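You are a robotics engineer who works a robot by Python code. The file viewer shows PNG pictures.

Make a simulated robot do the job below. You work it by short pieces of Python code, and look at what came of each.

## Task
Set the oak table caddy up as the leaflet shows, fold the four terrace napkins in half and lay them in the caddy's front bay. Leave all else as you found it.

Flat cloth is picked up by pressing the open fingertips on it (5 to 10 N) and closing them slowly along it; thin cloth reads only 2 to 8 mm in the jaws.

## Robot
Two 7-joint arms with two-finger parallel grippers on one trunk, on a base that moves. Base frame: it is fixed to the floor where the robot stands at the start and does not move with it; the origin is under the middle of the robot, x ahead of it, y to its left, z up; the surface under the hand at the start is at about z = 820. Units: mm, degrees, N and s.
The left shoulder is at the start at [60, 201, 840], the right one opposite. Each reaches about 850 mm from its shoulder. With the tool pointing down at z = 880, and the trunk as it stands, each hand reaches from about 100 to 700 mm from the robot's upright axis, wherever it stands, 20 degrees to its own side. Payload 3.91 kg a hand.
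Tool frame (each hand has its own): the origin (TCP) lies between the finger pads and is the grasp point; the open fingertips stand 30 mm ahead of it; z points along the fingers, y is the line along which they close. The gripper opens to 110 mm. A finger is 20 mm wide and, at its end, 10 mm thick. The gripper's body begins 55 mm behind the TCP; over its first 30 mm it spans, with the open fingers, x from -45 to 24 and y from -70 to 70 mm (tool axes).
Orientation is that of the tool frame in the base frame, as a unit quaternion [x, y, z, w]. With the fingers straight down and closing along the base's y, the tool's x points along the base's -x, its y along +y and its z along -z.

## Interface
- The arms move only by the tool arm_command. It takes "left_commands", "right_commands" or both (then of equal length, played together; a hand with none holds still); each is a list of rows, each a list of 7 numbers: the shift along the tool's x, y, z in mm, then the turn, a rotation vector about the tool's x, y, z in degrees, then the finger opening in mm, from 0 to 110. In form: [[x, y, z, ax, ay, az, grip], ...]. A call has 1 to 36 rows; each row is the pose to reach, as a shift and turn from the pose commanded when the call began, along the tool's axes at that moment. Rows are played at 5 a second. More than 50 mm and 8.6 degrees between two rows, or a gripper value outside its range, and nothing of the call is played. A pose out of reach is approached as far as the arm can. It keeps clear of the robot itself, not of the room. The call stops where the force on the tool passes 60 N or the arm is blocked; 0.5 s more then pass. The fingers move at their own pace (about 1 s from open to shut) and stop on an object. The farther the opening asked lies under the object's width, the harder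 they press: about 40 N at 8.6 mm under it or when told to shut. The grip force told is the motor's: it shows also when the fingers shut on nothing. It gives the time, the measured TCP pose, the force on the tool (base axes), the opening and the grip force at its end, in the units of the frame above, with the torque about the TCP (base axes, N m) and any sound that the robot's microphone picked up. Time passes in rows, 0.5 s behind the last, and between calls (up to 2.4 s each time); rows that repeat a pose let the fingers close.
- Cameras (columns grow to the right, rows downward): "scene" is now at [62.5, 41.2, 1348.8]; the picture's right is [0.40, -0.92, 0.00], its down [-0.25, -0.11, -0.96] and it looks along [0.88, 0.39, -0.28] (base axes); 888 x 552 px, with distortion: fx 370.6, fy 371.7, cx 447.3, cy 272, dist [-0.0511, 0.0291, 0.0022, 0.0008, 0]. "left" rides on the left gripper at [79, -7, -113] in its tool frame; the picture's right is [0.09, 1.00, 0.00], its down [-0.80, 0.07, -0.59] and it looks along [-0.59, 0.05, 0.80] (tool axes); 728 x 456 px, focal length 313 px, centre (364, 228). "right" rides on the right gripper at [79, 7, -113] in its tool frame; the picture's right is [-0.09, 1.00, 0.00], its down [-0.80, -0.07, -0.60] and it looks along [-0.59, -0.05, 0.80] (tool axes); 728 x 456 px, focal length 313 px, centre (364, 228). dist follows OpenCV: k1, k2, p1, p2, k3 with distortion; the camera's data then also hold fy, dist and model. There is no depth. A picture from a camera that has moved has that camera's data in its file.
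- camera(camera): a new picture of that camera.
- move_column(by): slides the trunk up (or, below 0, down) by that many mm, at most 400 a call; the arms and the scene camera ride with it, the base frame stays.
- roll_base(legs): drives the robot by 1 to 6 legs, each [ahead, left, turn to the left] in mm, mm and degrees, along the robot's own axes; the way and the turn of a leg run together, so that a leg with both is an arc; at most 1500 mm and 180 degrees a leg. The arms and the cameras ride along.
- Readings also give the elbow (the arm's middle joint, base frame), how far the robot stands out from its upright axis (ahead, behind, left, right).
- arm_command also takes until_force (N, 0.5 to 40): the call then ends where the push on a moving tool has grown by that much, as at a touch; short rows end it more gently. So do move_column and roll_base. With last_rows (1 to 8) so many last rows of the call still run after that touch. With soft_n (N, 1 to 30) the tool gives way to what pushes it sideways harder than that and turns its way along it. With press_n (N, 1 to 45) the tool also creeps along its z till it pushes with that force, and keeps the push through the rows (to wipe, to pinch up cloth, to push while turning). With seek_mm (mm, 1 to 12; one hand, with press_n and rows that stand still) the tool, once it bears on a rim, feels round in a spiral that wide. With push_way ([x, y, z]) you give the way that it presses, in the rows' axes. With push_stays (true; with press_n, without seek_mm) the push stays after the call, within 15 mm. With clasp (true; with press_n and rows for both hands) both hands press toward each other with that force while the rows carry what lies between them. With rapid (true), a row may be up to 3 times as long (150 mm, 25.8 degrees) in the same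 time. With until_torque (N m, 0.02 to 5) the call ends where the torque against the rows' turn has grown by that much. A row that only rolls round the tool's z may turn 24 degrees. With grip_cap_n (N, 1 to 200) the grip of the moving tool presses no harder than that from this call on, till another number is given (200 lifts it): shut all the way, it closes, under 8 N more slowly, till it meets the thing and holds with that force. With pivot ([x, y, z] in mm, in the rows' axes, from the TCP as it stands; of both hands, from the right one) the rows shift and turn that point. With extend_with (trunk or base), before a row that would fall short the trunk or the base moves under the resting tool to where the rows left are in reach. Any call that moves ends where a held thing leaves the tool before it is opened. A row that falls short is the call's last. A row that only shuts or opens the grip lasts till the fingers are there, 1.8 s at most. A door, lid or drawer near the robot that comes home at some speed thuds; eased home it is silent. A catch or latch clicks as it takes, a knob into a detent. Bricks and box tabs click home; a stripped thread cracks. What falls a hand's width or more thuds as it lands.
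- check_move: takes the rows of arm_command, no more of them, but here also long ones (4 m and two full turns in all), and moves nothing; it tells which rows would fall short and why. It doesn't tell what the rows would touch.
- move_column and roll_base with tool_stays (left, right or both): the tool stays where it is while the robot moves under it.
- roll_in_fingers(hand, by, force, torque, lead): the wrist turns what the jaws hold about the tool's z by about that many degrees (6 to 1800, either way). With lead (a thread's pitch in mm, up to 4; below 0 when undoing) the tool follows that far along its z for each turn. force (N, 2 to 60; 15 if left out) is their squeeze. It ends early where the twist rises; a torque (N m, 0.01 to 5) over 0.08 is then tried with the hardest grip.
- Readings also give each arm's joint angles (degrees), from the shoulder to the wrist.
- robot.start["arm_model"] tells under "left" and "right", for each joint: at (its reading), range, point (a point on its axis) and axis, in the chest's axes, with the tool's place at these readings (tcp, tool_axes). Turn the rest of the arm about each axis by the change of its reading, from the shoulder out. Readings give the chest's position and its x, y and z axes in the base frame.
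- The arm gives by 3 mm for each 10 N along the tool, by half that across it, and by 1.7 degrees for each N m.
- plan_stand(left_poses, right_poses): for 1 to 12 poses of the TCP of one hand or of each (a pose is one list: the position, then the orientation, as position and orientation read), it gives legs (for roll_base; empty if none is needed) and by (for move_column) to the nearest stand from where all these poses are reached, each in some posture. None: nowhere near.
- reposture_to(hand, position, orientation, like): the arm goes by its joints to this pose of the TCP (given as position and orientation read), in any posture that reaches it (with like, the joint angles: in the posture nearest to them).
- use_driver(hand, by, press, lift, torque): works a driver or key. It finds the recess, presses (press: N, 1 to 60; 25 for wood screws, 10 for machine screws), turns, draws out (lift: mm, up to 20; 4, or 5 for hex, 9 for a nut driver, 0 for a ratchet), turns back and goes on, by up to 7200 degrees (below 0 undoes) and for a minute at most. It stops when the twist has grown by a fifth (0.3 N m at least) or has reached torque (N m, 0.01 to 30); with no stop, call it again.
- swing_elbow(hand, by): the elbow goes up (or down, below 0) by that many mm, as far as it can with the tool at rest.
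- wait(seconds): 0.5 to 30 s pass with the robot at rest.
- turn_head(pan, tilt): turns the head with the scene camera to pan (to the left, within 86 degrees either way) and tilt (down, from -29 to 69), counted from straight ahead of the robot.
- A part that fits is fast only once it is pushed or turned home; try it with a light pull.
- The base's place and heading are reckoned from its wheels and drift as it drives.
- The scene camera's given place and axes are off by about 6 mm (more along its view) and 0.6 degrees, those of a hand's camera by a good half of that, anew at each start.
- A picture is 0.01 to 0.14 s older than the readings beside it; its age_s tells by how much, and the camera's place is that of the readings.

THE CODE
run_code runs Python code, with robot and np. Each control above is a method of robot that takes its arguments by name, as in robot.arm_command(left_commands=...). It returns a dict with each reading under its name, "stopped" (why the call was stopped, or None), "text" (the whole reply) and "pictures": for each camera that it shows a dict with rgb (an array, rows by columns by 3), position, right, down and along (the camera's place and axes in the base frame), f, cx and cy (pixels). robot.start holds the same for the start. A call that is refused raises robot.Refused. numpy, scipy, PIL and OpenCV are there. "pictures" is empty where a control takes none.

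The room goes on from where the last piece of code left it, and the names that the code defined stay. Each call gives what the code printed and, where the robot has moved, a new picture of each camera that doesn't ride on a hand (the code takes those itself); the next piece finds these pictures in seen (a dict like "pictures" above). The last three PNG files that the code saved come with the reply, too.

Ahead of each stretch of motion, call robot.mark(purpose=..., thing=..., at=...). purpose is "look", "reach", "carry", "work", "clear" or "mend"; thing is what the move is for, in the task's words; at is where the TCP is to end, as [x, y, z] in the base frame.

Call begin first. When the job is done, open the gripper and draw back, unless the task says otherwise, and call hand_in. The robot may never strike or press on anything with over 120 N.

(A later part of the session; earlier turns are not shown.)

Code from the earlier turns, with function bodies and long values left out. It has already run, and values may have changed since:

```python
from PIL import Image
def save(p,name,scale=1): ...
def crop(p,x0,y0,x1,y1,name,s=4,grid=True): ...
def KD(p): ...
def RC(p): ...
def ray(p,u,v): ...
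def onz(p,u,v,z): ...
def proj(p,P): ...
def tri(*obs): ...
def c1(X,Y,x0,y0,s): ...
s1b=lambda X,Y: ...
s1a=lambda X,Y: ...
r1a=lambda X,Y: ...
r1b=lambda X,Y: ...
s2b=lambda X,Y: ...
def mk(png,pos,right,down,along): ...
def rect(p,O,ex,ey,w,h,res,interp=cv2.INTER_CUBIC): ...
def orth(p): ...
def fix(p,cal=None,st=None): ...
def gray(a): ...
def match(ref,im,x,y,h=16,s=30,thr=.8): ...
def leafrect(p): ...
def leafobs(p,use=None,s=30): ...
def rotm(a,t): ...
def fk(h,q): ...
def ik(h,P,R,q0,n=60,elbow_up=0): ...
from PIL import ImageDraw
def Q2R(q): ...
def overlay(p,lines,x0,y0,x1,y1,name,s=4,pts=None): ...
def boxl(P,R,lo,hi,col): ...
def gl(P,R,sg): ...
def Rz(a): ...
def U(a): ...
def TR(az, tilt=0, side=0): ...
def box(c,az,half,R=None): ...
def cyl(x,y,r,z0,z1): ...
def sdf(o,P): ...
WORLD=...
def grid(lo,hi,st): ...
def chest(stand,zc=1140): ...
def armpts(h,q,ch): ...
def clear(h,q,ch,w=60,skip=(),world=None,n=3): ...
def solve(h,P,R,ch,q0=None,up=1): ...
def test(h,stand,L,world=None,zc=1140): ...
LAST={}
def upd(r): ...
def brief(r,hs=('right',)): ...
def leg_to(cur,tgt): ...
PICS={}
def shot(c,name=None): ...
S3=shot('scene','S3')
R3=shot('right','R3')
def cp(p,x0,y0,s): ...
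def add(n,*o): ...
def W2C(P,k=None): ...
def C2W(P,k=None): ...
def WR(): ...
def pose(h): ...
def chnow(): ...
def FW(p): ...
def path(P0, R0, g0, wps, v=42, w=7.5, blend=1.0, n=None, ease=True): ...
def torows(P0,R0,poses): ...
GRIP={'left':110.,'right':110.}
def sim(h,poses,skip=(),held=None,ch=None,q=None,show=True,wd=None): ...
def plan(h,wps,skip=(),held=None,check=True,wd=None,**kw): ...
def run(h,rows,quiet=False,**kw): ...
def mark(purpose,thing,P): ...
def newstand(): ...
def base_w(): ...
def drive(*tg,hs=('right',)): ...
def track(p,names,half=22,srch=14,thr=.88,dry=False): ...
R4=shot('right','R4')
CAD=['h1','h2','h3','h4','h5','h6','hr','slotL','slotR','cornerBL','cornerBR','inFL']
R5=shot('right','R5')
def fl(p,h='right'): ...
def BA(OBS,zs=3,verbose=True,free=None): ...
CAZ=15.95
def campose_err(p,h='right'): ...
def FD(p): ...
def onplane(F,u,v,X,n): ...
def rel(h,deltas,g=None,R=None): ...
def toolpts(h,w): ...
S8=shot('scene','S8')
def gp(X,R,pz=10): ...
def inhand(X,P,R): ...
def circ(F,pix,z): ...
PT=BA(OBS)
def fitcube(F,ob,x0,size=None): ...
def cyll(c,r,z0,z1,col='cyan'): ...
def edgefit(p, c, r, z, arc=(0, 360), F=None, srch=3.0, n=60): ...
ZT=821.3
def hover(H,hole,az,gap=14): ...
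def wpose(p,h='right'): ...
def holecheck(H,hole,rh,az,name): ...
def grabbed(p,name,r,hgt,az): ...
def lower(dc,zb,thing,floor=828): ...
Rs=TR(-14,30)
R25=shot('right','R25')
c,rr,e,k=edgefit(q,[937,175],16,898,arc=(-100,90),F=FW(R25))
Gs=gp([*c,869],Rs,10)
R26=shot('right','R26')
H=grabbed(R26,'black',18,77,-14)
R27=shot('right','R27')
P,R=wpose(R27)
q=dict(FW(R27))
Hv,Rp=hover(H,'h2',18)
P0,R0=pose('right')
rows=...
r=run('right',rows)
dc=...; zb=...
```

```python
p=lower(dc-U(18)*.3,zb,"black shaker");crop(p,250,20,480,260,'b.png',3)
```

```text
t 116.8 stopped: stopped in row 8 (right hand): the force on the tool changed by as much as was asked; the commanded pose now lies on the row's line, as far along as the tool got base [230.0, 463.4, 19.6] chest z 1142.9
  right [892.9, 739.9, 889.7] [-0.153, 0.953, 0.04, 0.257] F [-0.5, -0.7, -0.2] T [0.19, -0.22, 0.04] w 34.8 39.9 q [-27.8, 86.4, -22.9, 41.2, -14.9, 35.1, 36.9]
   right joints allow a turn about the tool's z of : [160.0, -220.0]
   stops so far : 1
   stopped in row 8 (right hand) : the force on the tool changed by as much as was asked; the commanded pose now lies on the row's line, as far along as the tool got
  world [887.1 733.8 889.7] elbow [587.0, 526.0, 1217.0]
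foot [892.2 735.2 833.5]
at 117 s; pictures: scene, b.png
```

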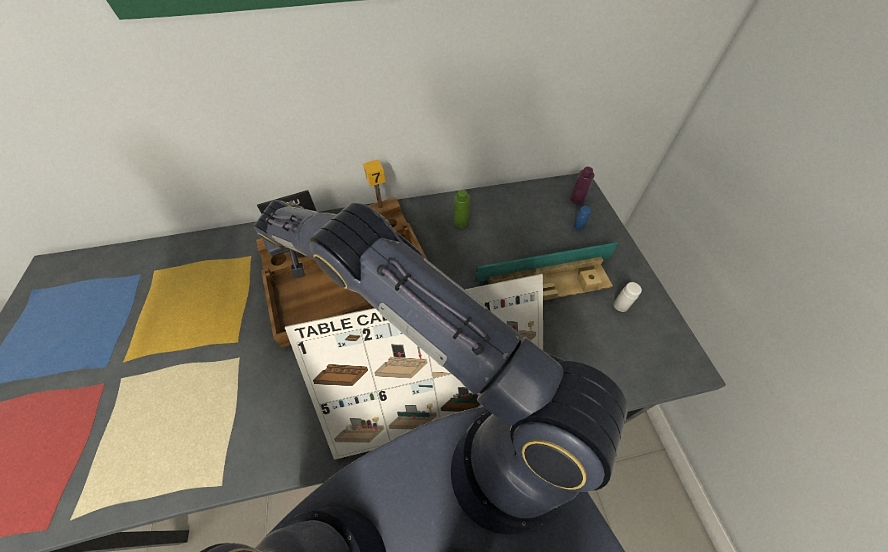

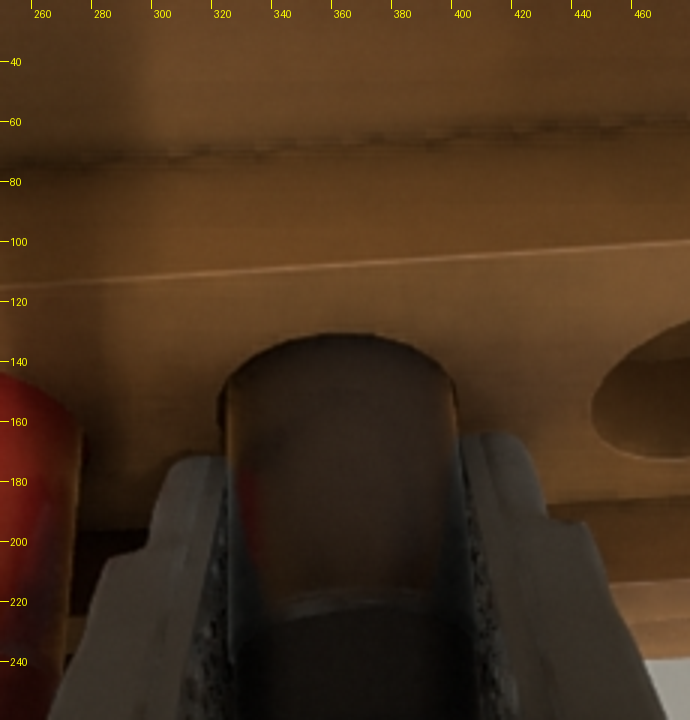

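```python
WORLD['black']=cyl(892,734.5,18,834,911)
CO=np.array([PT['h1'][0]+.3,PT['h1'][1]+.2,0]);cu_,cv_=U(CAZ),U(CAZ+90)
def CW(u,v,z): return CO+cu_*u+cv_*v+[0,0,z]
def WC(P): d=np.array(P)-CO;return np.array([d@cu_,d@cv_,d[2]])
def ortho(p,z,u0,u1,v0,v1,res,F=None,step=10):
    # top view in the caddy's frame: back is up, left is left
    im=Image.fromarray(rect(F or FD(p),CW(u1,v1,z),-cv_,-cu_,v1-v0,u1-u0,res)[0]);d=ImageDraw.Draw(im)
    for v in range(int(np.ceil(v0/step)*step),int(v1),step): X=(v1-v)/res;d.line([X,0,X,6],fill='yellow');d.text((X+1,6),str(v),fill='yellow')
    for u in range(int(np.ceil(u0/step)*step),int(u1),step): Y=(u1-u)/res;d.line([0,Y,6,Y],fill='yellow');d.text((8,Y-5),str(u),fill='yellow')
    return np.array(im)
for n in CAD: print(n,WC(PT[n]))
Image.fromarray(ortho(R3,871.5,-250,90,-360,70,.33,step=20)).save('a.png')
Image.fromarray(np.vstack([np.hstack([ortho(p,871.5,-60,0,10,60,.125) for p in (R3,R4,S3)]),np.hstack([ortho(p,871.5,-60,0,-350,-300,.125) for p in (R3,R5,S8)])])).save('b.png')
```

```text
h1 [ -0.3  -0.1 854.1]
h2 [  0.2 -59.7 853.8]
h3 [   0.1 -119.3  853.8]
h4 [  -0.6 -179.3  854.3]
h5 [  -0.3 -239.6  854.1]
h6 [  -0.4 -299.8  854.1]
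hr [  53.1 -289.7  872. ]
slotL [ 52.8  -8.7 872.3]
slotR [  54.9 -129.9  870.5]
cornerBL [ 72.   40.7 870.4]
cornerBR [  73.8 -340.   869.8]
inFL [-218.8   31.   870.6]
at 117 s; pictures: a.png, b.png
```

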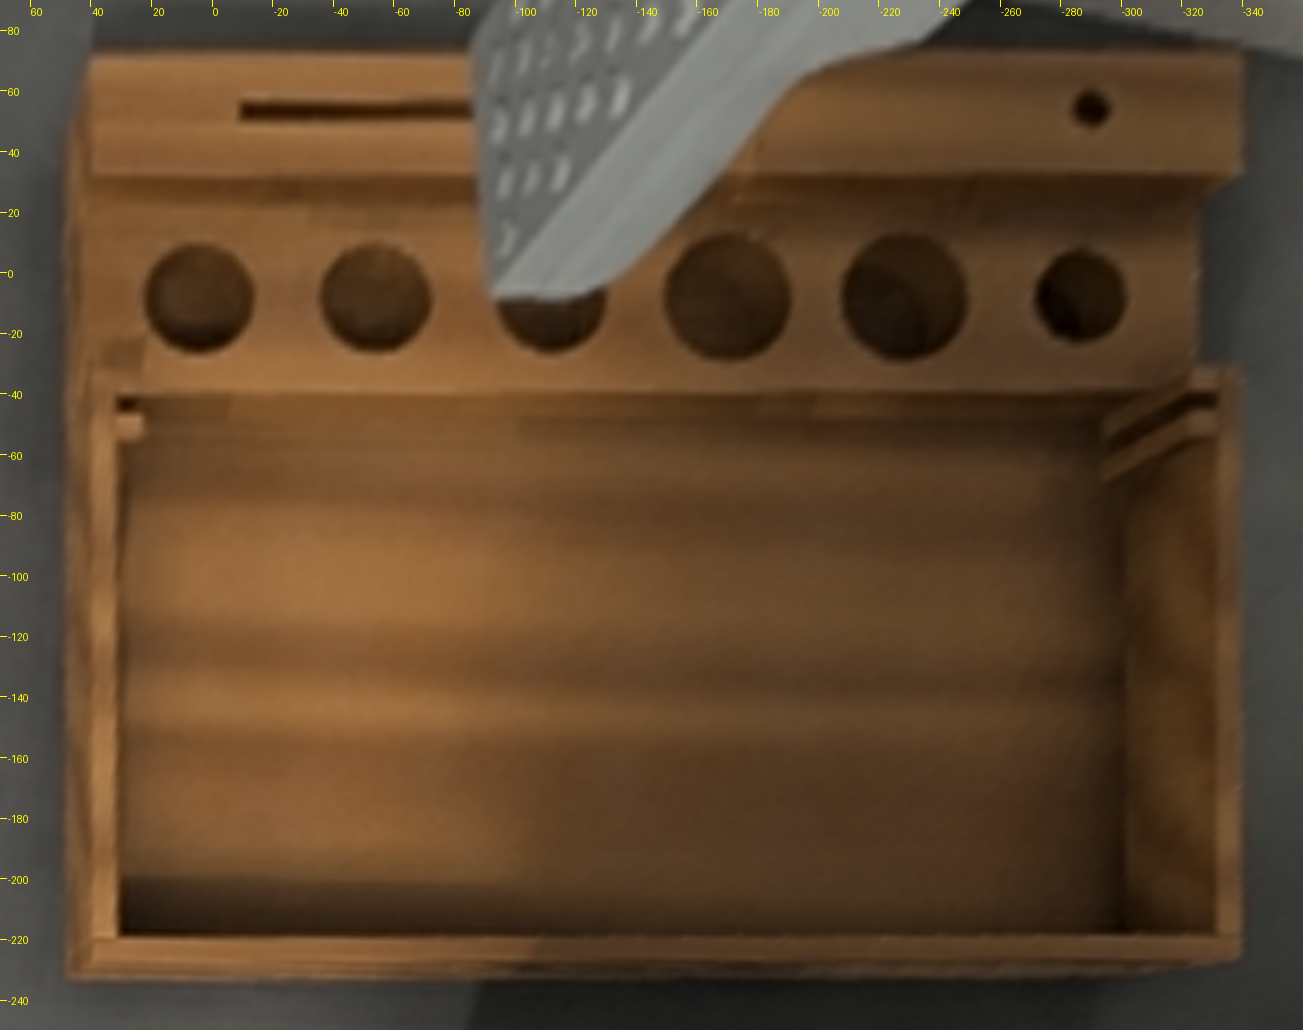

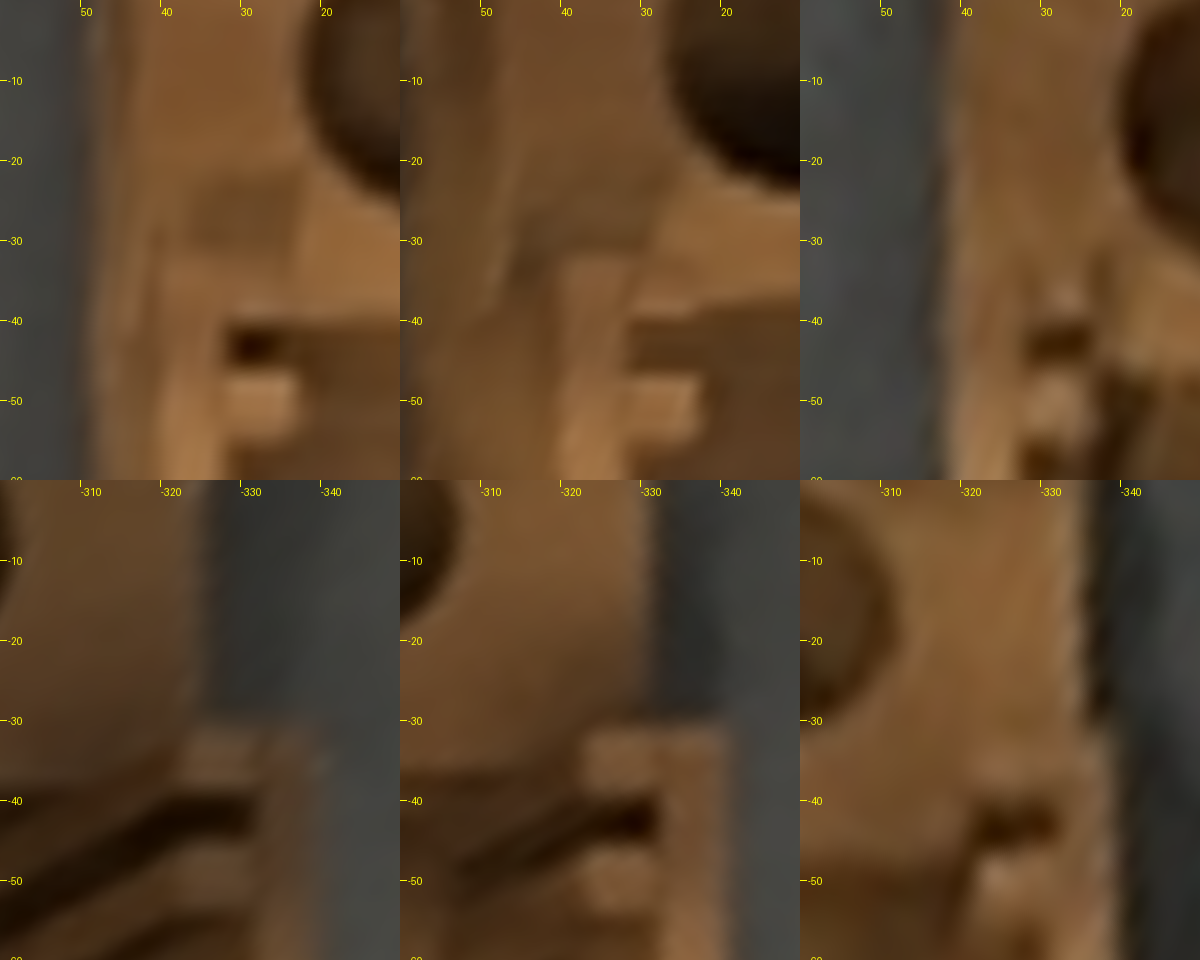

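```python
def cbox(u0,u1,v0,v1,z0,z1): return box(CW((u0+u1)/2,(v0+v1)/2,(z0+z1)/2),CAZ,[(u1-u0)/2,(v1-v0)/2,(z1-z0)/2])
WORLD.pop('caddy')
WORLD.update(floor=cbox(-227,73,-340,40,820,830),row=cbox(-31,33,-340,40,820,854),tier=cbox(33,73,-340,40,820,872),wl=cbox(-227,-31,32,40,820,872),wr=cbox(-227,-31,-340,-332,820,872),wf=cbox(-227,-219,-340,40,820,872),
 postl=cbox(-55,-31,23,32,820,872),postr=cbox(-55,-31,-332,-323,820,872))
WORLD['rack']=box([733,120,824],3.5,[48,152,4]);WORLD['block']=box([717,32,840],3.5,[17,17,16]);WORLD['rails']=box([772,124,836],3.3,[15,150,14]);WORLD['rail2']=box([701,196,836],4,[14,75,16])
def testq(h,L,q0=None):
    ch=chnow()
    for n,P,R,w,skip in L:
        q,e=ik(h,ch[1].T@(np.array(P,float)-ch[0]),ch[1].T@R,LAST[h+'_joint angles'] if q0 is None else q0);print('%-9s'%n,np.round(q).astype(int),'err %.0f'%e,clear(h,q,ch,w,skip,n=4))
for t in (34,38):
  for a in (16,24):
    testq('right',[('h1 %d %d'%(t,a),gp([875,792,869+12.5],TR(a,t)),TR(a,t),43,[])])
Rs=TR(-46,37);Gs=gp([*PT['white'][:2],869],Rs,10)
P0,R0=pose('right')
GRIP['right']=43.
rows=rel('right',[[0,0,0]],g=43.)+plan('right',[(P0-R0[:,2]*55,None,43,25),([840,620,1010],TR(15,31),52),([850,200,1040],TR(-14,34),60),([720,-10,1000],TR(-40,37),60),(Gs-Rs[:,2]*62,Rs,60)],skip=['black'],blend=1.0)
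```

```text
h1 34 16  [-32  95 -27  28 -15  41  45] err 0 [(5, 'fing', 'black'), (5, 'fing', 'row'), (14, 'fing', 'tier'), (21, 'fing', 'postl')]
h1 34 24  [-30  92 -22  33 -16  35  36] err 0 [(5, 'fing', 'black'), (5, 'fing', 'row'), (10, 'fing', 'tier'), (17, 'fing', 'postl')]
h1 38 16  [-34  94 -31  34 -16  34  50] err 0 [(5, 'fing', 'black'), (6, 'fing', 'row'), (13, 'fing', 'tier'), (20, 'fing', 'postl')]
h1 38 24  [-33  91 -26  39 -17  28  41] err 0 [(5, 'fing', 'black'), (6, 'fing', 'row'), (9, 'fing', 'tier'), (16, 'fing', 'postl')]
right 26 rows; ik err 0.1 q end [ 26  31 -48 130 -21 -31  29] min j4 44 min|j6| 0 [(6, 0, 'fing', 'red'), (15, 0, 'fing', 'row'), (15, 24, 'fing', 'white'), (20, 0, 'fing', 'tier'), (36, 0, 'fing', 'card'), (38, 0, 'body', 'black')]
  check: every row is in reach
at 117 s; pictures: scene
```

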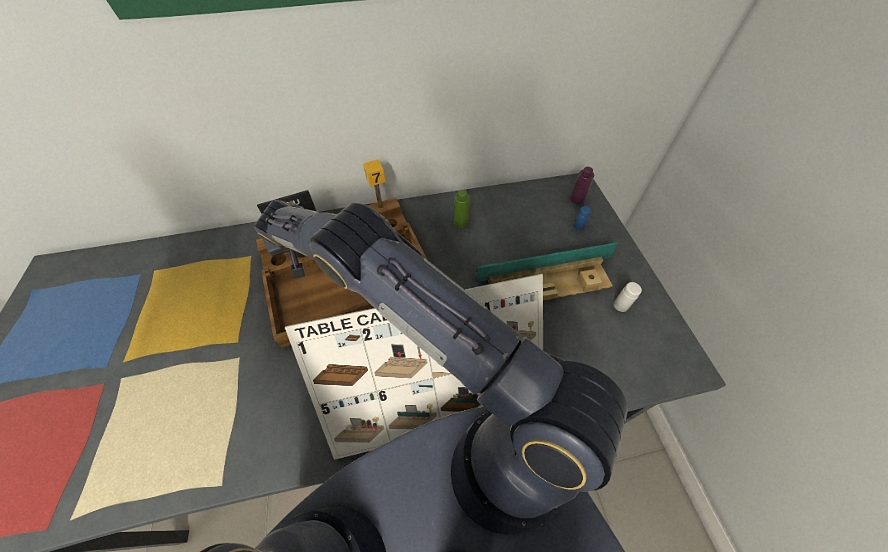

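```python
mark("reach","white shaker",Gs)
r=run('right',rows);R29=shot('right','R29')
overlay(FW(R29),fl(R29)+cyll(PT['white'],18,821,PT['white'][2]),250,0,480,260,'a.png',3)
c,rr,e,k=edgefit(R29,PT['white'],18,ZT,arc=(134-75,134+75),F=FW(R29));print(c,rr,e,PT['white'])
```

```text
t 123.7 stopped: None base [230.0, 463.3, 19.6] chest z 1143.7
  right [625.2, 7.5, 925.7] [0.37, 0.874, -0.123, 0.291] F [-0.8, -1.3, -1.3] T [0.1, -0.21, 0.11] w 59.6 0.0 q [26.9, 30.9, -47.0, 129.8, -20.2, -30.4, 27.7]
   right joints allow a turn about the tool's z of : [310.0, -290.0]
   stops so far : 1
  world [617.2   2.2 925.7] elbow [557.0, 182.0, 1390.0]
[648.1 -27.4] 17.78447210196955 0.010418644121575227 [647.8 -28.5 898.3]
at 124 s; pictures: scene, a.png
```

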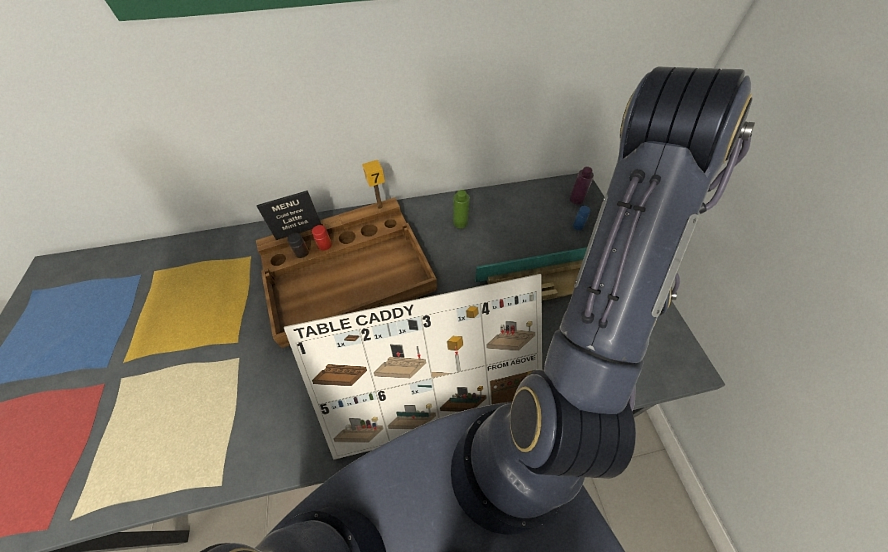

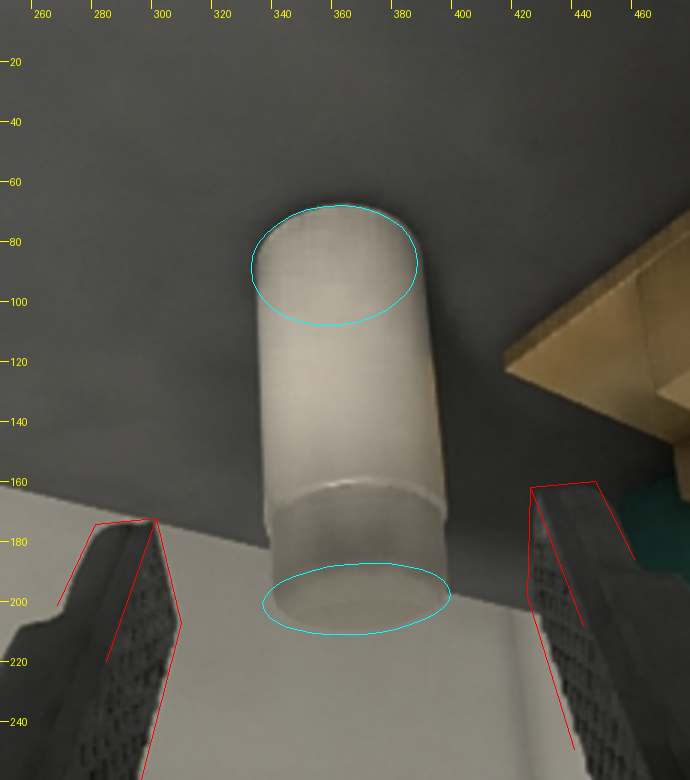

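```python
PT['white'][:2]=c
Gs=gp([*c,868],Rs,10)
rows=plan('right',[(Gs,Rs,52)],skip=['white'],v=22)
rows+=[rows[-1][:6]+[0.]]
r=run('right',rows);R30=shot('right','R30')
H=grabbed(R30,'white',18,77,-46)
Hv,Rp=hover(H,'h1',22);P0,R0=pose('right')
rows=plan('right',[(P0+[0,0,50],None,0,18),([730,-10,1010],TR(-40,37),0),([860,200,1030],TR(-14,37),0),([825,720,1010],TR(22,37),0),(Hv+[-8,-2,55],Rp,0,30),(Hv,Rp,0,20)],held=H['held'],skip=['table'],blend=.9,wd=36,v=40)
```

```text
right 5 rows; ik err 0.1 q end [ 33  42 -42 120 -20 -33  32] min j4 120 min|j6| 31 [(24, 4, 'fing', 'rack'), (25, 4, 'body', 'white'), (26, 4, 'fing', 'table'), (31, 3, 'fing', 'block'), (50, 4, 'wrist', 'white'), (69, 4, 'body', 'block')]
  check: every row is in reach
t 126.4 stopped: None base [230.0, 463.3, 19.6] chest z 1143.7
  right [652.2, -17.2, 875.7] [0.37, 0.874, -0.124, 0.29] F [-1.0, -1.1, -1.0] T [0.1, -0.21, 0.11] w 34.8 39.9 q [33.8, 42.0, -41.4, 120.2, -19.5, -32.3, 31.6]
   right joints allow a turn about the tool's z of : [310.0, -290.0]
   stops so far : 1
  world [644.2 -22.6 875.7] elbow [598.0, 164.0, 1337.0]
held white [649.5 -27. ] r 17.8 0.0 in hand [26.1  0.2 47.6]
right 33 rows; ik err 0.1 q end [-34  89 -29  38 -12  33  39] min j4 38 min|j6| 0 [(9, 32, 'fing', 'black'), (14, 32, 'held', 'row'), (15, 32, 'held', 'tier'), (20, 31, 'held', 'postl'), (22, 28, 'held', 'black'), (26, 31, 'held', 'wl')]
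  check: every row is in reach
at 126 s; pictures: scene
```

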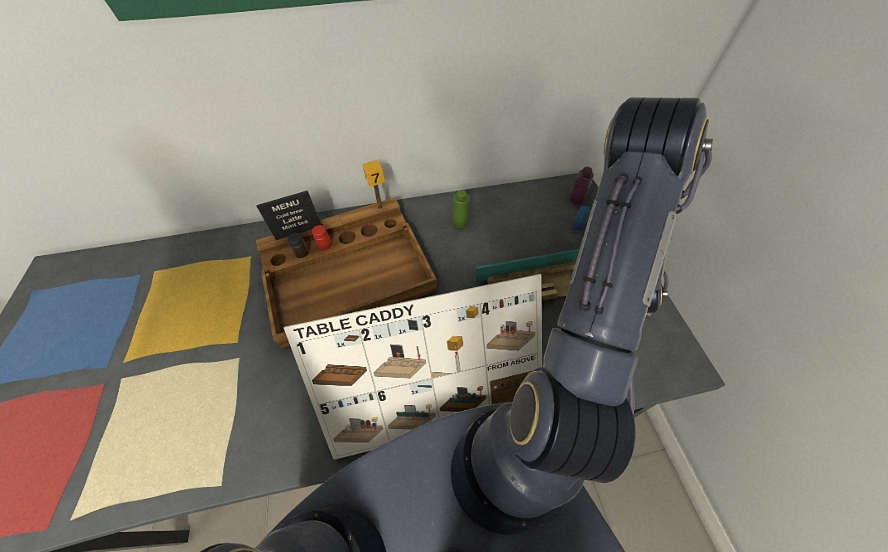

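```python
mark("carry","white shaker",Hv)
r=run('right',rows)
if r['stopped'] is None: dc,zb=holecheck(H,'h1',18.8,22,'R31')
```

```text
t 134.1 stopped: None base [230.0, 463.3, 19.6] chest z 1142.6
  right [871.1, 795.1, 921.0] [-0.183, 0.931, 0.058, 0.311] F [-0.7, -1.3, -2.1] T [0.18, -0.19, 0.07] w 34.8 39.8 q [-35.4, 87.6, -28.9, 40.7, -12.1, 31.5, 39.4]
   right joints allow a turn about the tool's z of : [150.0, -230.0]
   stops so far : 1
  world [865.5 789.  921. ] elbow [553.0, 554.0, 1223.0]
hole [875.5 792.1] r 19.0 0.09 60 | part [872.6 791.5 866.7] seen [872.4 791.5] r 17.8 0.07 | move u,v [ 2.9 -0.6] axis [  -5.1    2.6 1000. ]
at 134 s; pictures: scene, a.png
```

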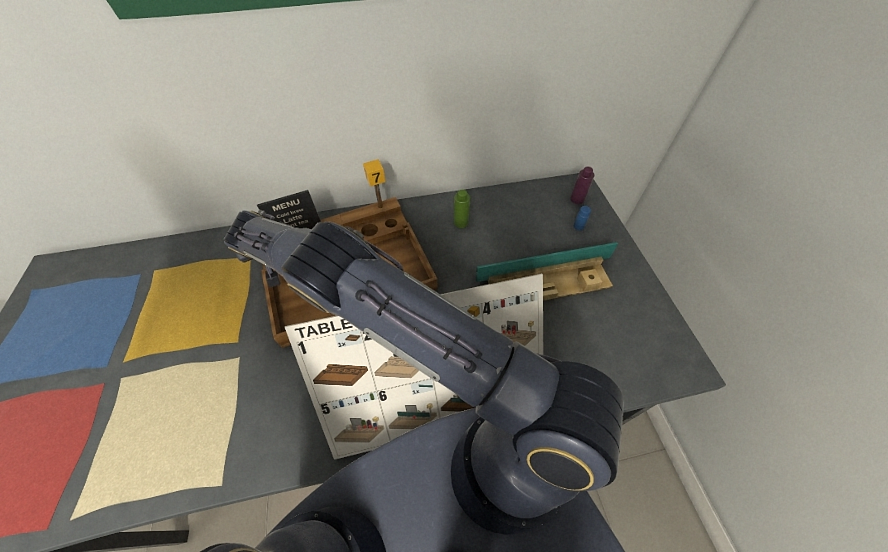

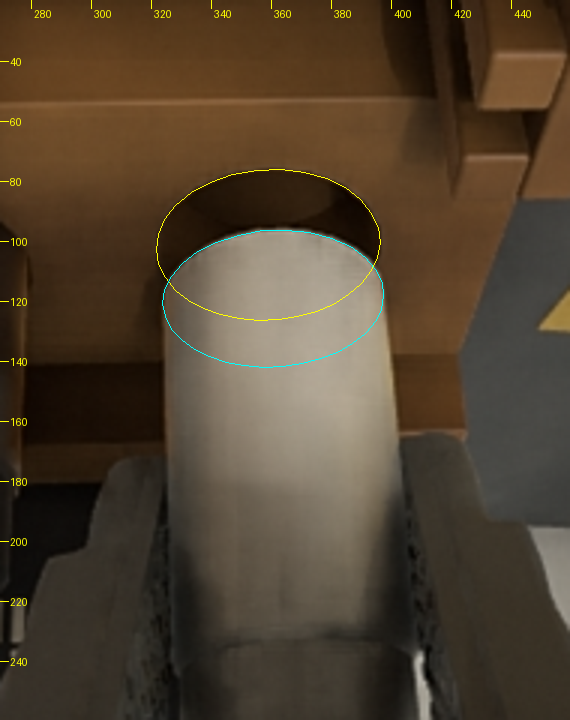

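```python
print(clear('right',np.array(LAST['right_joint angles']),chnow(),36,n=6))
p=lower(Rz(22)@[2.2,-.8,0],zb,"white shaker");crop(p,250,20,480,260,'b.png',3)
```

```text
[(11, 'fing', 'black'), (32, 'fing', 'card'), (34, 'fing', 'postl'), (34, 'fing', 'wl'), (35, 'fing', 'tier'), (38, 'fing', 'row')]
t 136.3 stopped: stopped in row 8 (right hand): the force on the tool changed by as much as was asked; the commanded pose now lies on the row's line, as far along as the tool got base [230.0, 463.3, 19.6] chest z 1142.5
  right [873.7, 796.0, 888.2] [-0.183, 0.931, 0.059, 0.312] F [-0.5, -1.0, -0.3] T [0.24, -0.26, 0.07] w 34.8 39.9 q [-33.8, 91.9, -29.4, 37.6, -12.2, 30.1, 40.5]
   right joints allow a turn about the tool's z of : [150.0, -230.0]
   stops so far : 1
   stopped in row 8 (right hand) : the force on the tool changed by as much as was asked; the commanded pose now lies on the row's line, as far along as the tool got
  world [868.1 789.9 888.2] elbow [557.0, 557.0, 1197.0]
foot [875.3 792.6 833.9]
at 136 s; pictures: scene, b.png
```

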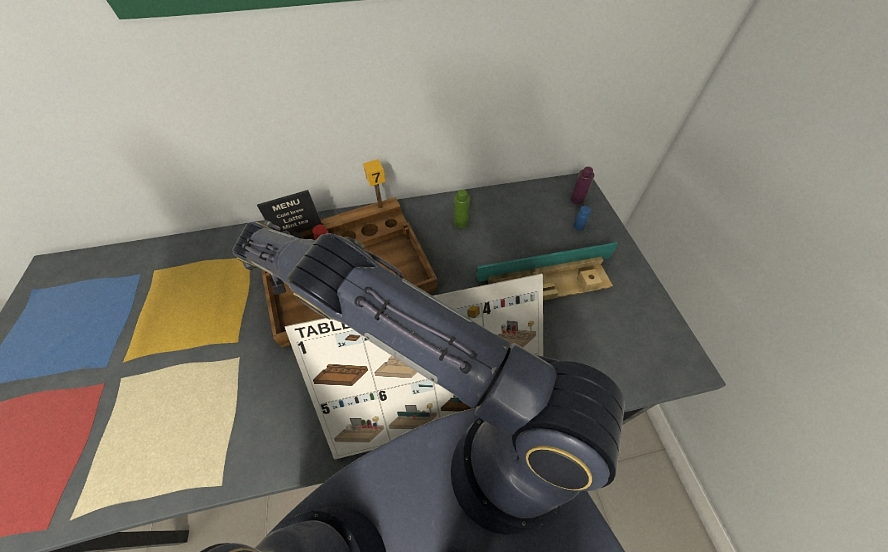

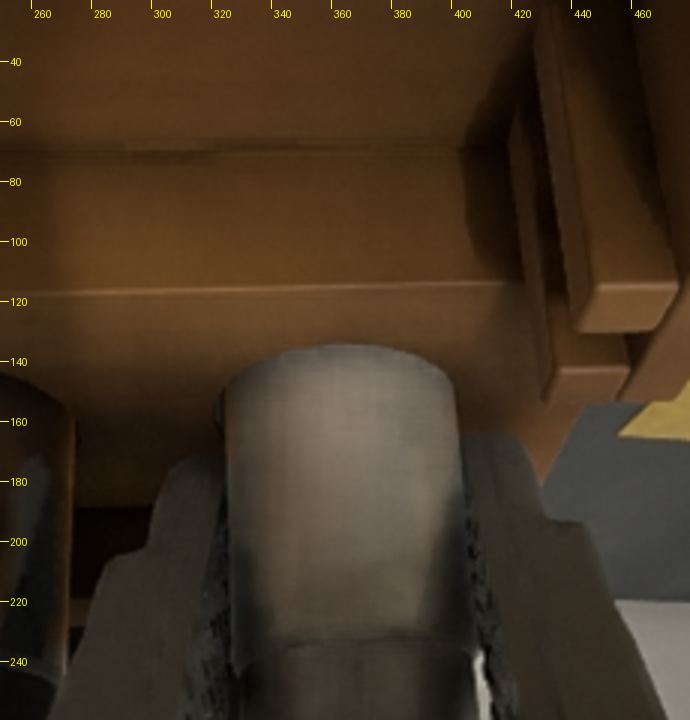

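```python
PICS['R32']=p
WORLD['white']=cyl(875.3,792,18,834,911)
Rs=TR(-26,28);Gs=gp([*PT['blue'][:2],864],Rs,14)
P0,R0=pose('right')
GRIP['right']=43.
rows=rel('right',[[0,0,0]],g=43.)+plan('right',[(P0-R0[:,2]*55,None,43,25),([815,680,1000],TR(18,35),50),([860,220,1025],TR(-10,30),54),([868,30,975],Rs,54),(Gs-Rs[:,2]*58,Rs,54,28)],skip=['white'],blend=1.0)
mark("reach","blue jar",Gs)
r=run('right',rows);R33=shot('right','R33')
overlay(FW(R33),fl(R33)+cyll(PT['blue'],15,821,PT['blue'][2]),250,0,480,260,'a.png',3)
c,rr,e,k=edgefit(R33,PT['blue'],15,ZT,arc=(154-75,154+75),F=FW(R33));print(c,rr,e,PT['blue'])
```

```text
right 25 rows; ik err 0.2 q end [ 39  43 -14  77  -7  18   2] min j4 41 min|j6| 12 [(5, 0, 'fing', 'black'), (14, 0, 'fing', 'row'), (16, 0, 'fing', 'postl'), (16, 0, 'fing', 'wl'), (20, 0, 'fing', 'tier'), (22, 24, 'fing', 'blue')]
  check: every row is in reach
t 143.0 stopped: None base [230.0, 463.3, 19.6] chest z 1142.6
  right [882.6, 8.2, 927.9] [0.215, 0.946, -0.053, 0.235] F [-0.5, -1.3, -0.9] T [0.16, -0.15, 0.08] w 54.0 0.0 q [38.7, 42.4, -14.5, 77.9, -4.6, 17.6, -0.3]
   right joints allow a turn about the tool's z of : [220.0, -210.0]
   stops so far : 1
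  world [874.6   2.1 927.9] elbow [594.0, 146.0, 1329.0]
[907.4 -13.1] 15.085059906851823 0.09328488736290286 [906.1 -12.4 887.5]
at 143 s; pictures: scene, a.png
```

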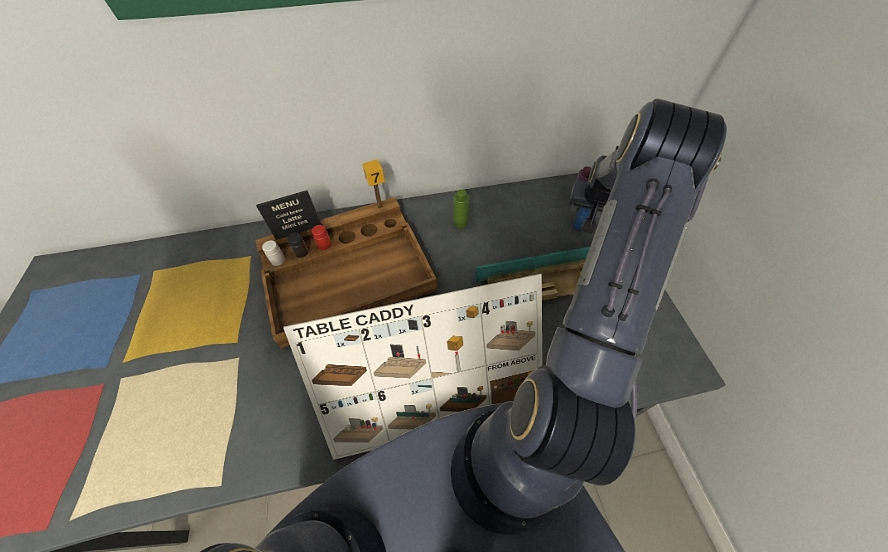

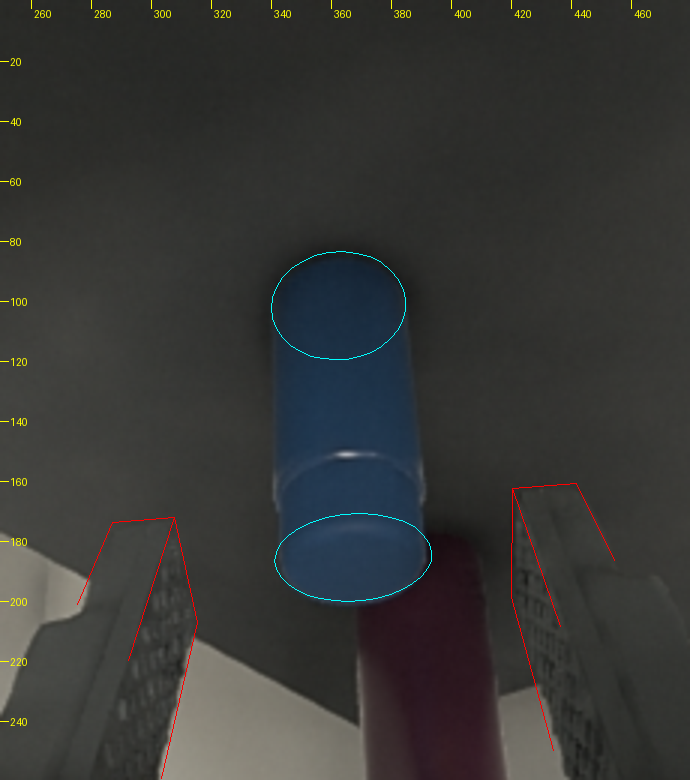

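```python
PT['blue'][:2]=c
Gs=gp([*c,864],Rs,14)
rows=plan('right',[(Gs,Rs,46)],skip=['blue'],v=22)
rows+=[rows[-1][:6]+[0.]]
r=run('right',rows);R34=shot('right','R34')
H=grabbed(R34,'blue',15,66,-26)
Hv,Rp=hover(H,'h6',18);P0,R0=pose('right')
rows=plan('right',[(P0+[0,0,50],None,0,20),([885,130,1010],TR(-16,28),0),([900,400,1010],TR(12,28),0),(Hv+[-10,-8,45],Rp,0,30),(Hv,Rp,0,20)],held=H['held'],skip=['table'],blend=.9,wd=30,v=40)
```

```text
right 5 rows; ik err 0.1 q end [ 41  52 -13  68  -4  18   0] min j4 68 min|j6| 17 [(25, 4, 'fing', 'table'), (28, 4, 'cam', 'divider'), (35, 4, 'body', 'blue'), (53, 3, 'body', 'divider'), (60, 4, 'wrist', 'blue'), (69, 4, 'cam', 'rails')]
  check: every row is in reach
t 145.4 stopped: None base [230.0, 463.3, 19.6] chest z 1142.6
  right [909.6, -4.5, 875.4] [0.22, 0.946, -0.054, 0.234] F [-0.7, -1.1, -1.1] T [0.15, -0.2, 0.09] w 28.6 40.3 q [41.6, 52.5, -13.0, 67.4, -3.6, 17.9, -0.5]
   right joints allow a turn about the tool's z of : [220.0, -210.0]
   stops so far : 1
  world [901.6 -10.7 875.4] elbow [621.0, 136.0, 1275.0]
held blue [907.2 -12.6] r 15.1 0.02 in hand [19.5  0.1 50.3]
right 21 rows; ik err 0.1 q end [ -7  64 -15  65 -15  25  12] min j4 65 min|j6| 19 [(14, 20, 'held', 'row'), (18, 20, 'held', 'tier'), (22, 19, 'held', 'postr'), (24, 20, 'body', 'cube'), (27, 18, 'held', 'cube'), (28, 18, 'held', 'wr')]
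  check: every row is in reach
at 145 s; pictures: scene
```

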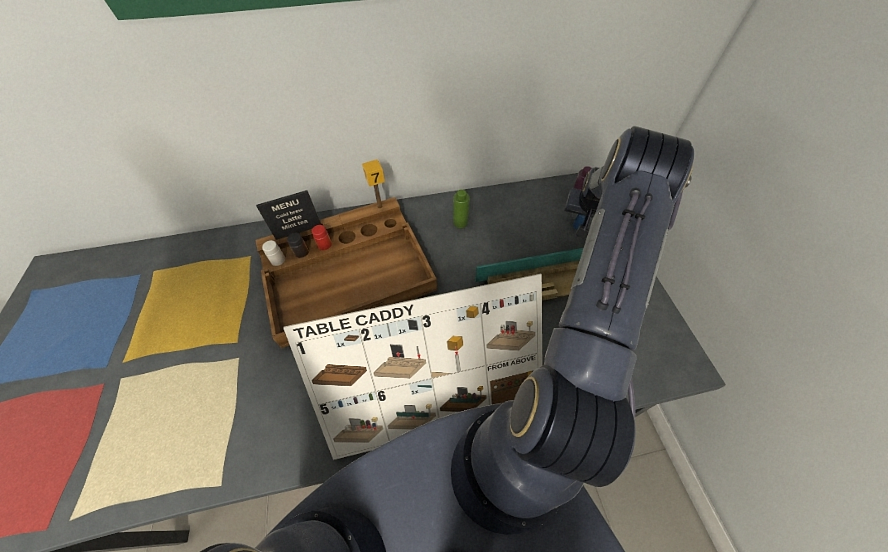

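```python
mark("carry","blue jar",Hv)
r=run('right',rows)
if r['stopped'] is None: dc,zb=holecheck(H,'h6',15.75,18,'R35')
```

```text
t 150.6 stopped: None base [230.0, 463.3, 19.6] chest z 1142.6
  right [957.6, 508.0, 919.4] [-0.151, 0.959, 0.036, 0.238] F [-0.7, -1.1, -1.4] T [0.15, -0.18, 0.05] w 28.6 40.2 q [-7.1, 63.7, -16.0, 66.0, -14.7, 23.8, 12.1]
   right joints allow a turn about the tool's z of : [210.0, -210.0]
   stops so far : 1
  world [951.1 501.7 919.4] elbow [642.0, 379.0, 1296.0]
hole [958.2 503.5] r 16.1 0.1 60 | part [957.1 503.4 865.4] seen [956.9 503.4] r 15.1 0.08 | move u,v [ 0.9 -0.2] axis [  -1.6    3.9 1000. ]
at 151 s; pictures: scene, a.png
```

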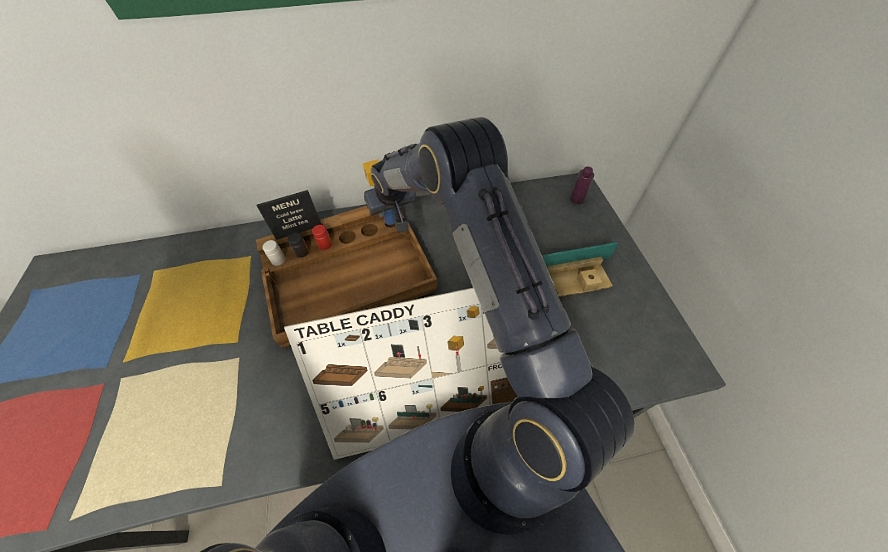

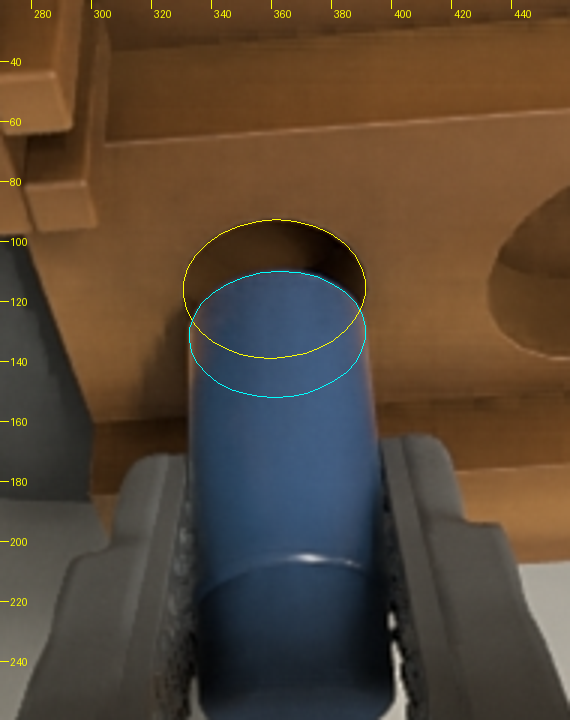

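```python
p=lower(Rz(18)@[.5,-.4,0],zb,"blue jar");PICS['R36']=p;crop(p,230,20,480,260,'b.png',3)
WORLD['blue']=cyl(958,503.5,15,834,901)
Rs=TR(-27,38);Gs=gp([*PT['purple'][:2],897],Rs,10)
testq('right',[('purple',Gs,Rs,60,['purple'])],q0=[42,60,-12,45,-5,25,0])
P0,R0=pose('right')
GRIP['right']=44.
rows=rel('right',[[0,0,0]],g=44.)+plan('right',[(P0-R0[:,2]*55,None,44,25),([905,410,1010],TR(10,31),56),([925,90,1010],TR(-20,38),64),(Gs-Rs[:,2]*65,Rs,64,30)],skip=['blue'],blend=1.0)
```

```text
t 152.9 stopped: stopped in row 8 (right hand): the force on the tool changed by as much as was asked; the commanded pose now lies on the row's line, as far along as the tool got base [230.0, 463.3, 19.6] chest z 1142.5
  right [958.6, 507.6, 887.5] [-0.15, 0.958, 0.039, 0.241] F [0.3, -0.5, -0.9] T [0.22, -0.22, 0.07] w 28.6 39.9 q [-5.8, 67.3, -16.0, 65.0, -14.6, 20.6, 12.3]
   right joints allow a turn about the tool's z of : [210.0, -210.0]
   stops so far : 1
   stopped in row 8 (right hand) : the force on the tool changed by as much as was asked; the commanded pose now lies on the row's line, as far along as the tool got
  world [952.1 501.3 887.5] elbow [650.0, 383.0, 1276.0]
foot [958.3 503.2 833.5]
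purple    [ 42  65 -13  38  -4  25   3] err 0 [(19, 'body', 'purple'), (44, 'wrist', 'purple'), (55, 'fing', 'table'), (61, 'upper', 'leaflet')]
right 19 rows; ik err 0.2 q end [ 38  51 -14  57  -8  20   5] min j4 57 min|j6| 11 [(13, 0, 'fing', 'row'), (17, 18, 'fing', 'purple'), (20, 0, 'fing', 'postr'), (20, 0, 'fing', 'wr'), (21, 0, 'fing', 'tier'), (30, 0, 'body', 'cube')]
  check: every row is in reach
at 153 s; pictures: scene, b.png
```

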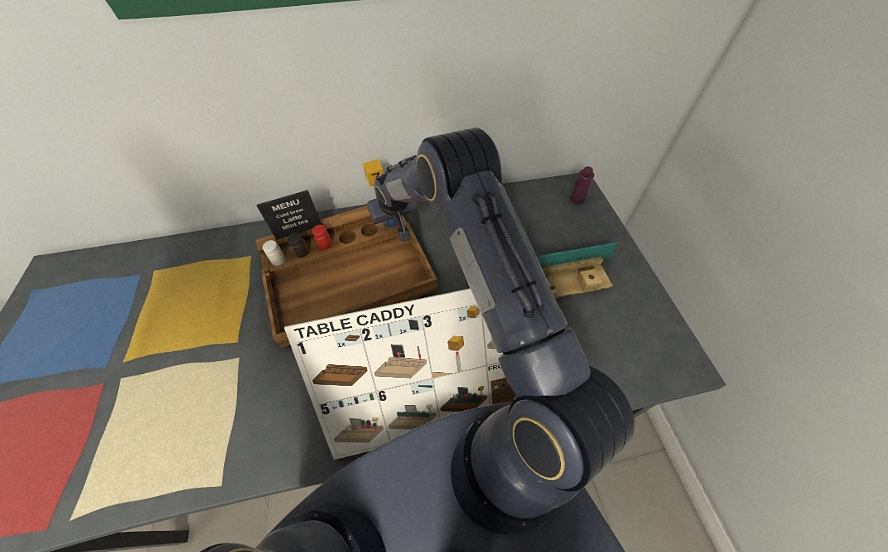

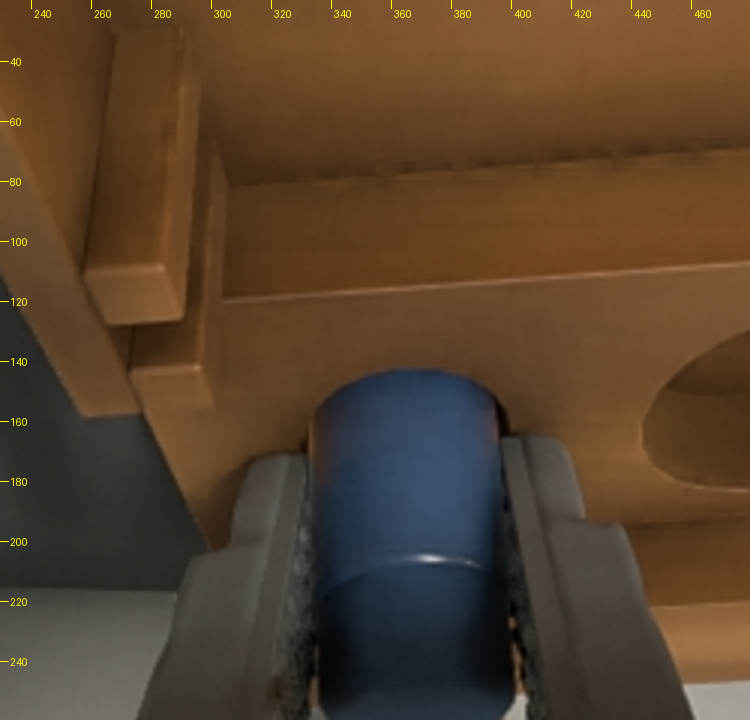

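```python
mark("reach","purple bottle",Gs)
r=run('right',rows);R37=shot('right','R37')
overlay(FW(R37),fl(R37)+cyll(PT['purple'],21,821,917),250,0,480,280,'a.png',3)
c,rr,e,k=edgefit(R37,PT['purple'],21,ZT,arc=(153-75,153+75),F=FW(R37));print(c,rr,e,PT['purple'])
```

```text
t 158.4 stopped: None base [230.0, 463.3, 19.6] chest z 1142.6
  right [978.5, -16.7, 959.3] [0.217, 0.921, -0.077, 0.314] F [-1.1, -1.4, -1.4] T [0.13, -0.28, 0.13] w 62.8 0.2 q [37.5, 51.3, -15.2, 56.9, -6.2, 20.6, 4.5]
   right joints allow a turn about the tool's z of : [210.0, -210.0]
   stops so far : 1
  world [970.5 -23.1 959.3] elbow [625.1, 153.0, 1287.0]
[1010.   -44.2] 20.85683027246021 0.46298600820898983 [1010.8  -44.3  932.1]
at 158 s; pictures: scene, a.png
```

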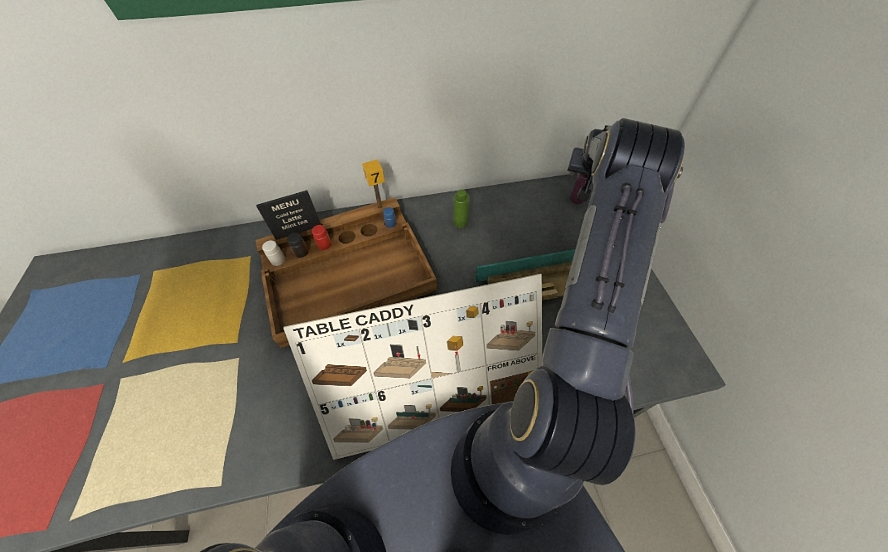

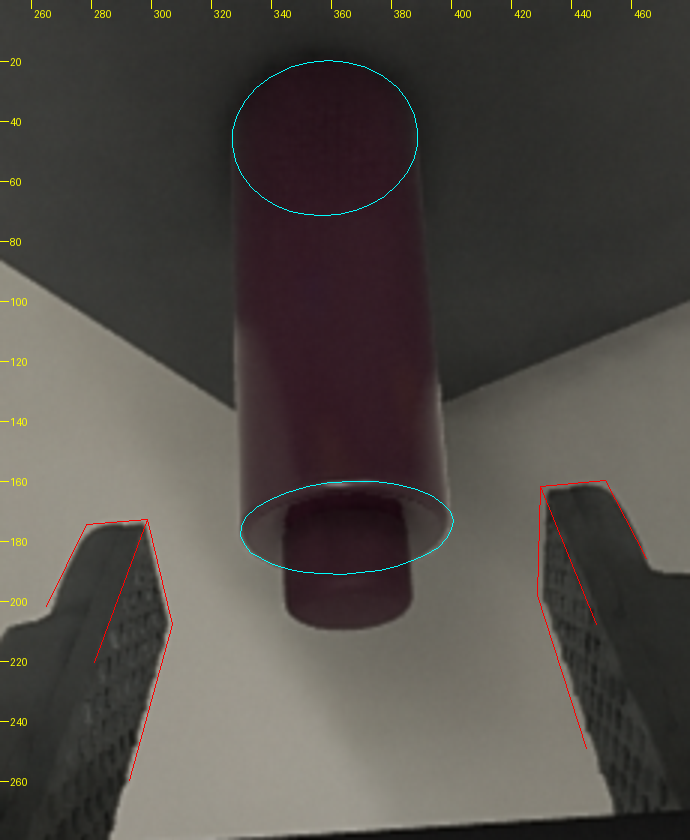

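```python
PT['purple'][:2]=[1010.8,-44.5]
Gs=gp([*PT['purple'][:2],896],Rs,10)
rows=plan('right',[(Gs,Rs,56)],skip=['purple'],v=22)
rows+=[rows[-1][:6]+[0.]]
r=run('right',rows);R38=shot('right','R38')
H=grabbed(R38,'purple',21,111,-27);P,R=wpose(R38)
q=dict(FW(R38));q['rgb']=np.clip(q['rgb'].astype(float)*2.5,0,255).astype(np.uint8)
overlay(q,fl(R38)+cyll(P+R@H['b'],21,ZT,917),250,0,480,300,'a.png',3)
Hv,Rp=hover(H,'h5',18,gap=12);P0,R0=pose('right')
rows=plan('right',[(P0+[-5,2,50],None,0,18),([915,130,1030],TR(-14,38),0),([872,450,1035],TR(14,38),0),(Hv+[-22,-6,55],Rp,0,30),(Hv+[0,0,18],Rp,0,22),(Hv,Rp,0,18)],held=H['held'],skip=['table'],blend=.8,wd=42,v=40)
```

```text
right 5 rows; ik err 0.0 q end [ 42  65 -13  38  -5  25   3] min j4 38 min|j6| 21 [(18, 4, 'body', 'purple'), (43, 4, 'wrist', 'purple'), (54, 4, 'fing', 'table'), (62, 4, 'upper', 'leaflet'), (94, 3, 'cam', 'divider'), (99, 4, 'cam', 'purple')]
  check: every row is in reach
t 160.8 stopped: None base [230.0, 463.3, 19.6] chest z 1142.6
  right [1012.8, -35.6, 904.2] [0.22, 0.92, -0.079, 0.316] F [-1.4, -2.6, -0.7] T [0.08, -0.26, 0.11] w 41.0 39.6 q [41.7, 64.8, -13.1, 38.2, -5.0, 25.0, 3.5]
   right joints allow a turn about the tool's z of : [190.0, -200.0]
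   stops so far : 1
  world [1004.7  -42.1  904.2] elbow [648.0, 143.0, 1208.0]
held purple [1010.7  -45.1] r 21.3 0.31 in hand [45.  -0.1 69.3]
right 25 rows; ik err 0.1 q end [-21  64 -27  73 -12  11  21] min j4 39 min|j6| 7 [(12, 24, 'held', 'row'), (12, 24, 'held', 'tier'), (22, 24, 'held', 'cube'), (23, 24, 'fing', 'blue'), (24, 21, 'fing', 'cube'), (25, 21, 'held', 'blue')]
  check: every row is in reach
at 161 s; pictures: scene, a.png
```

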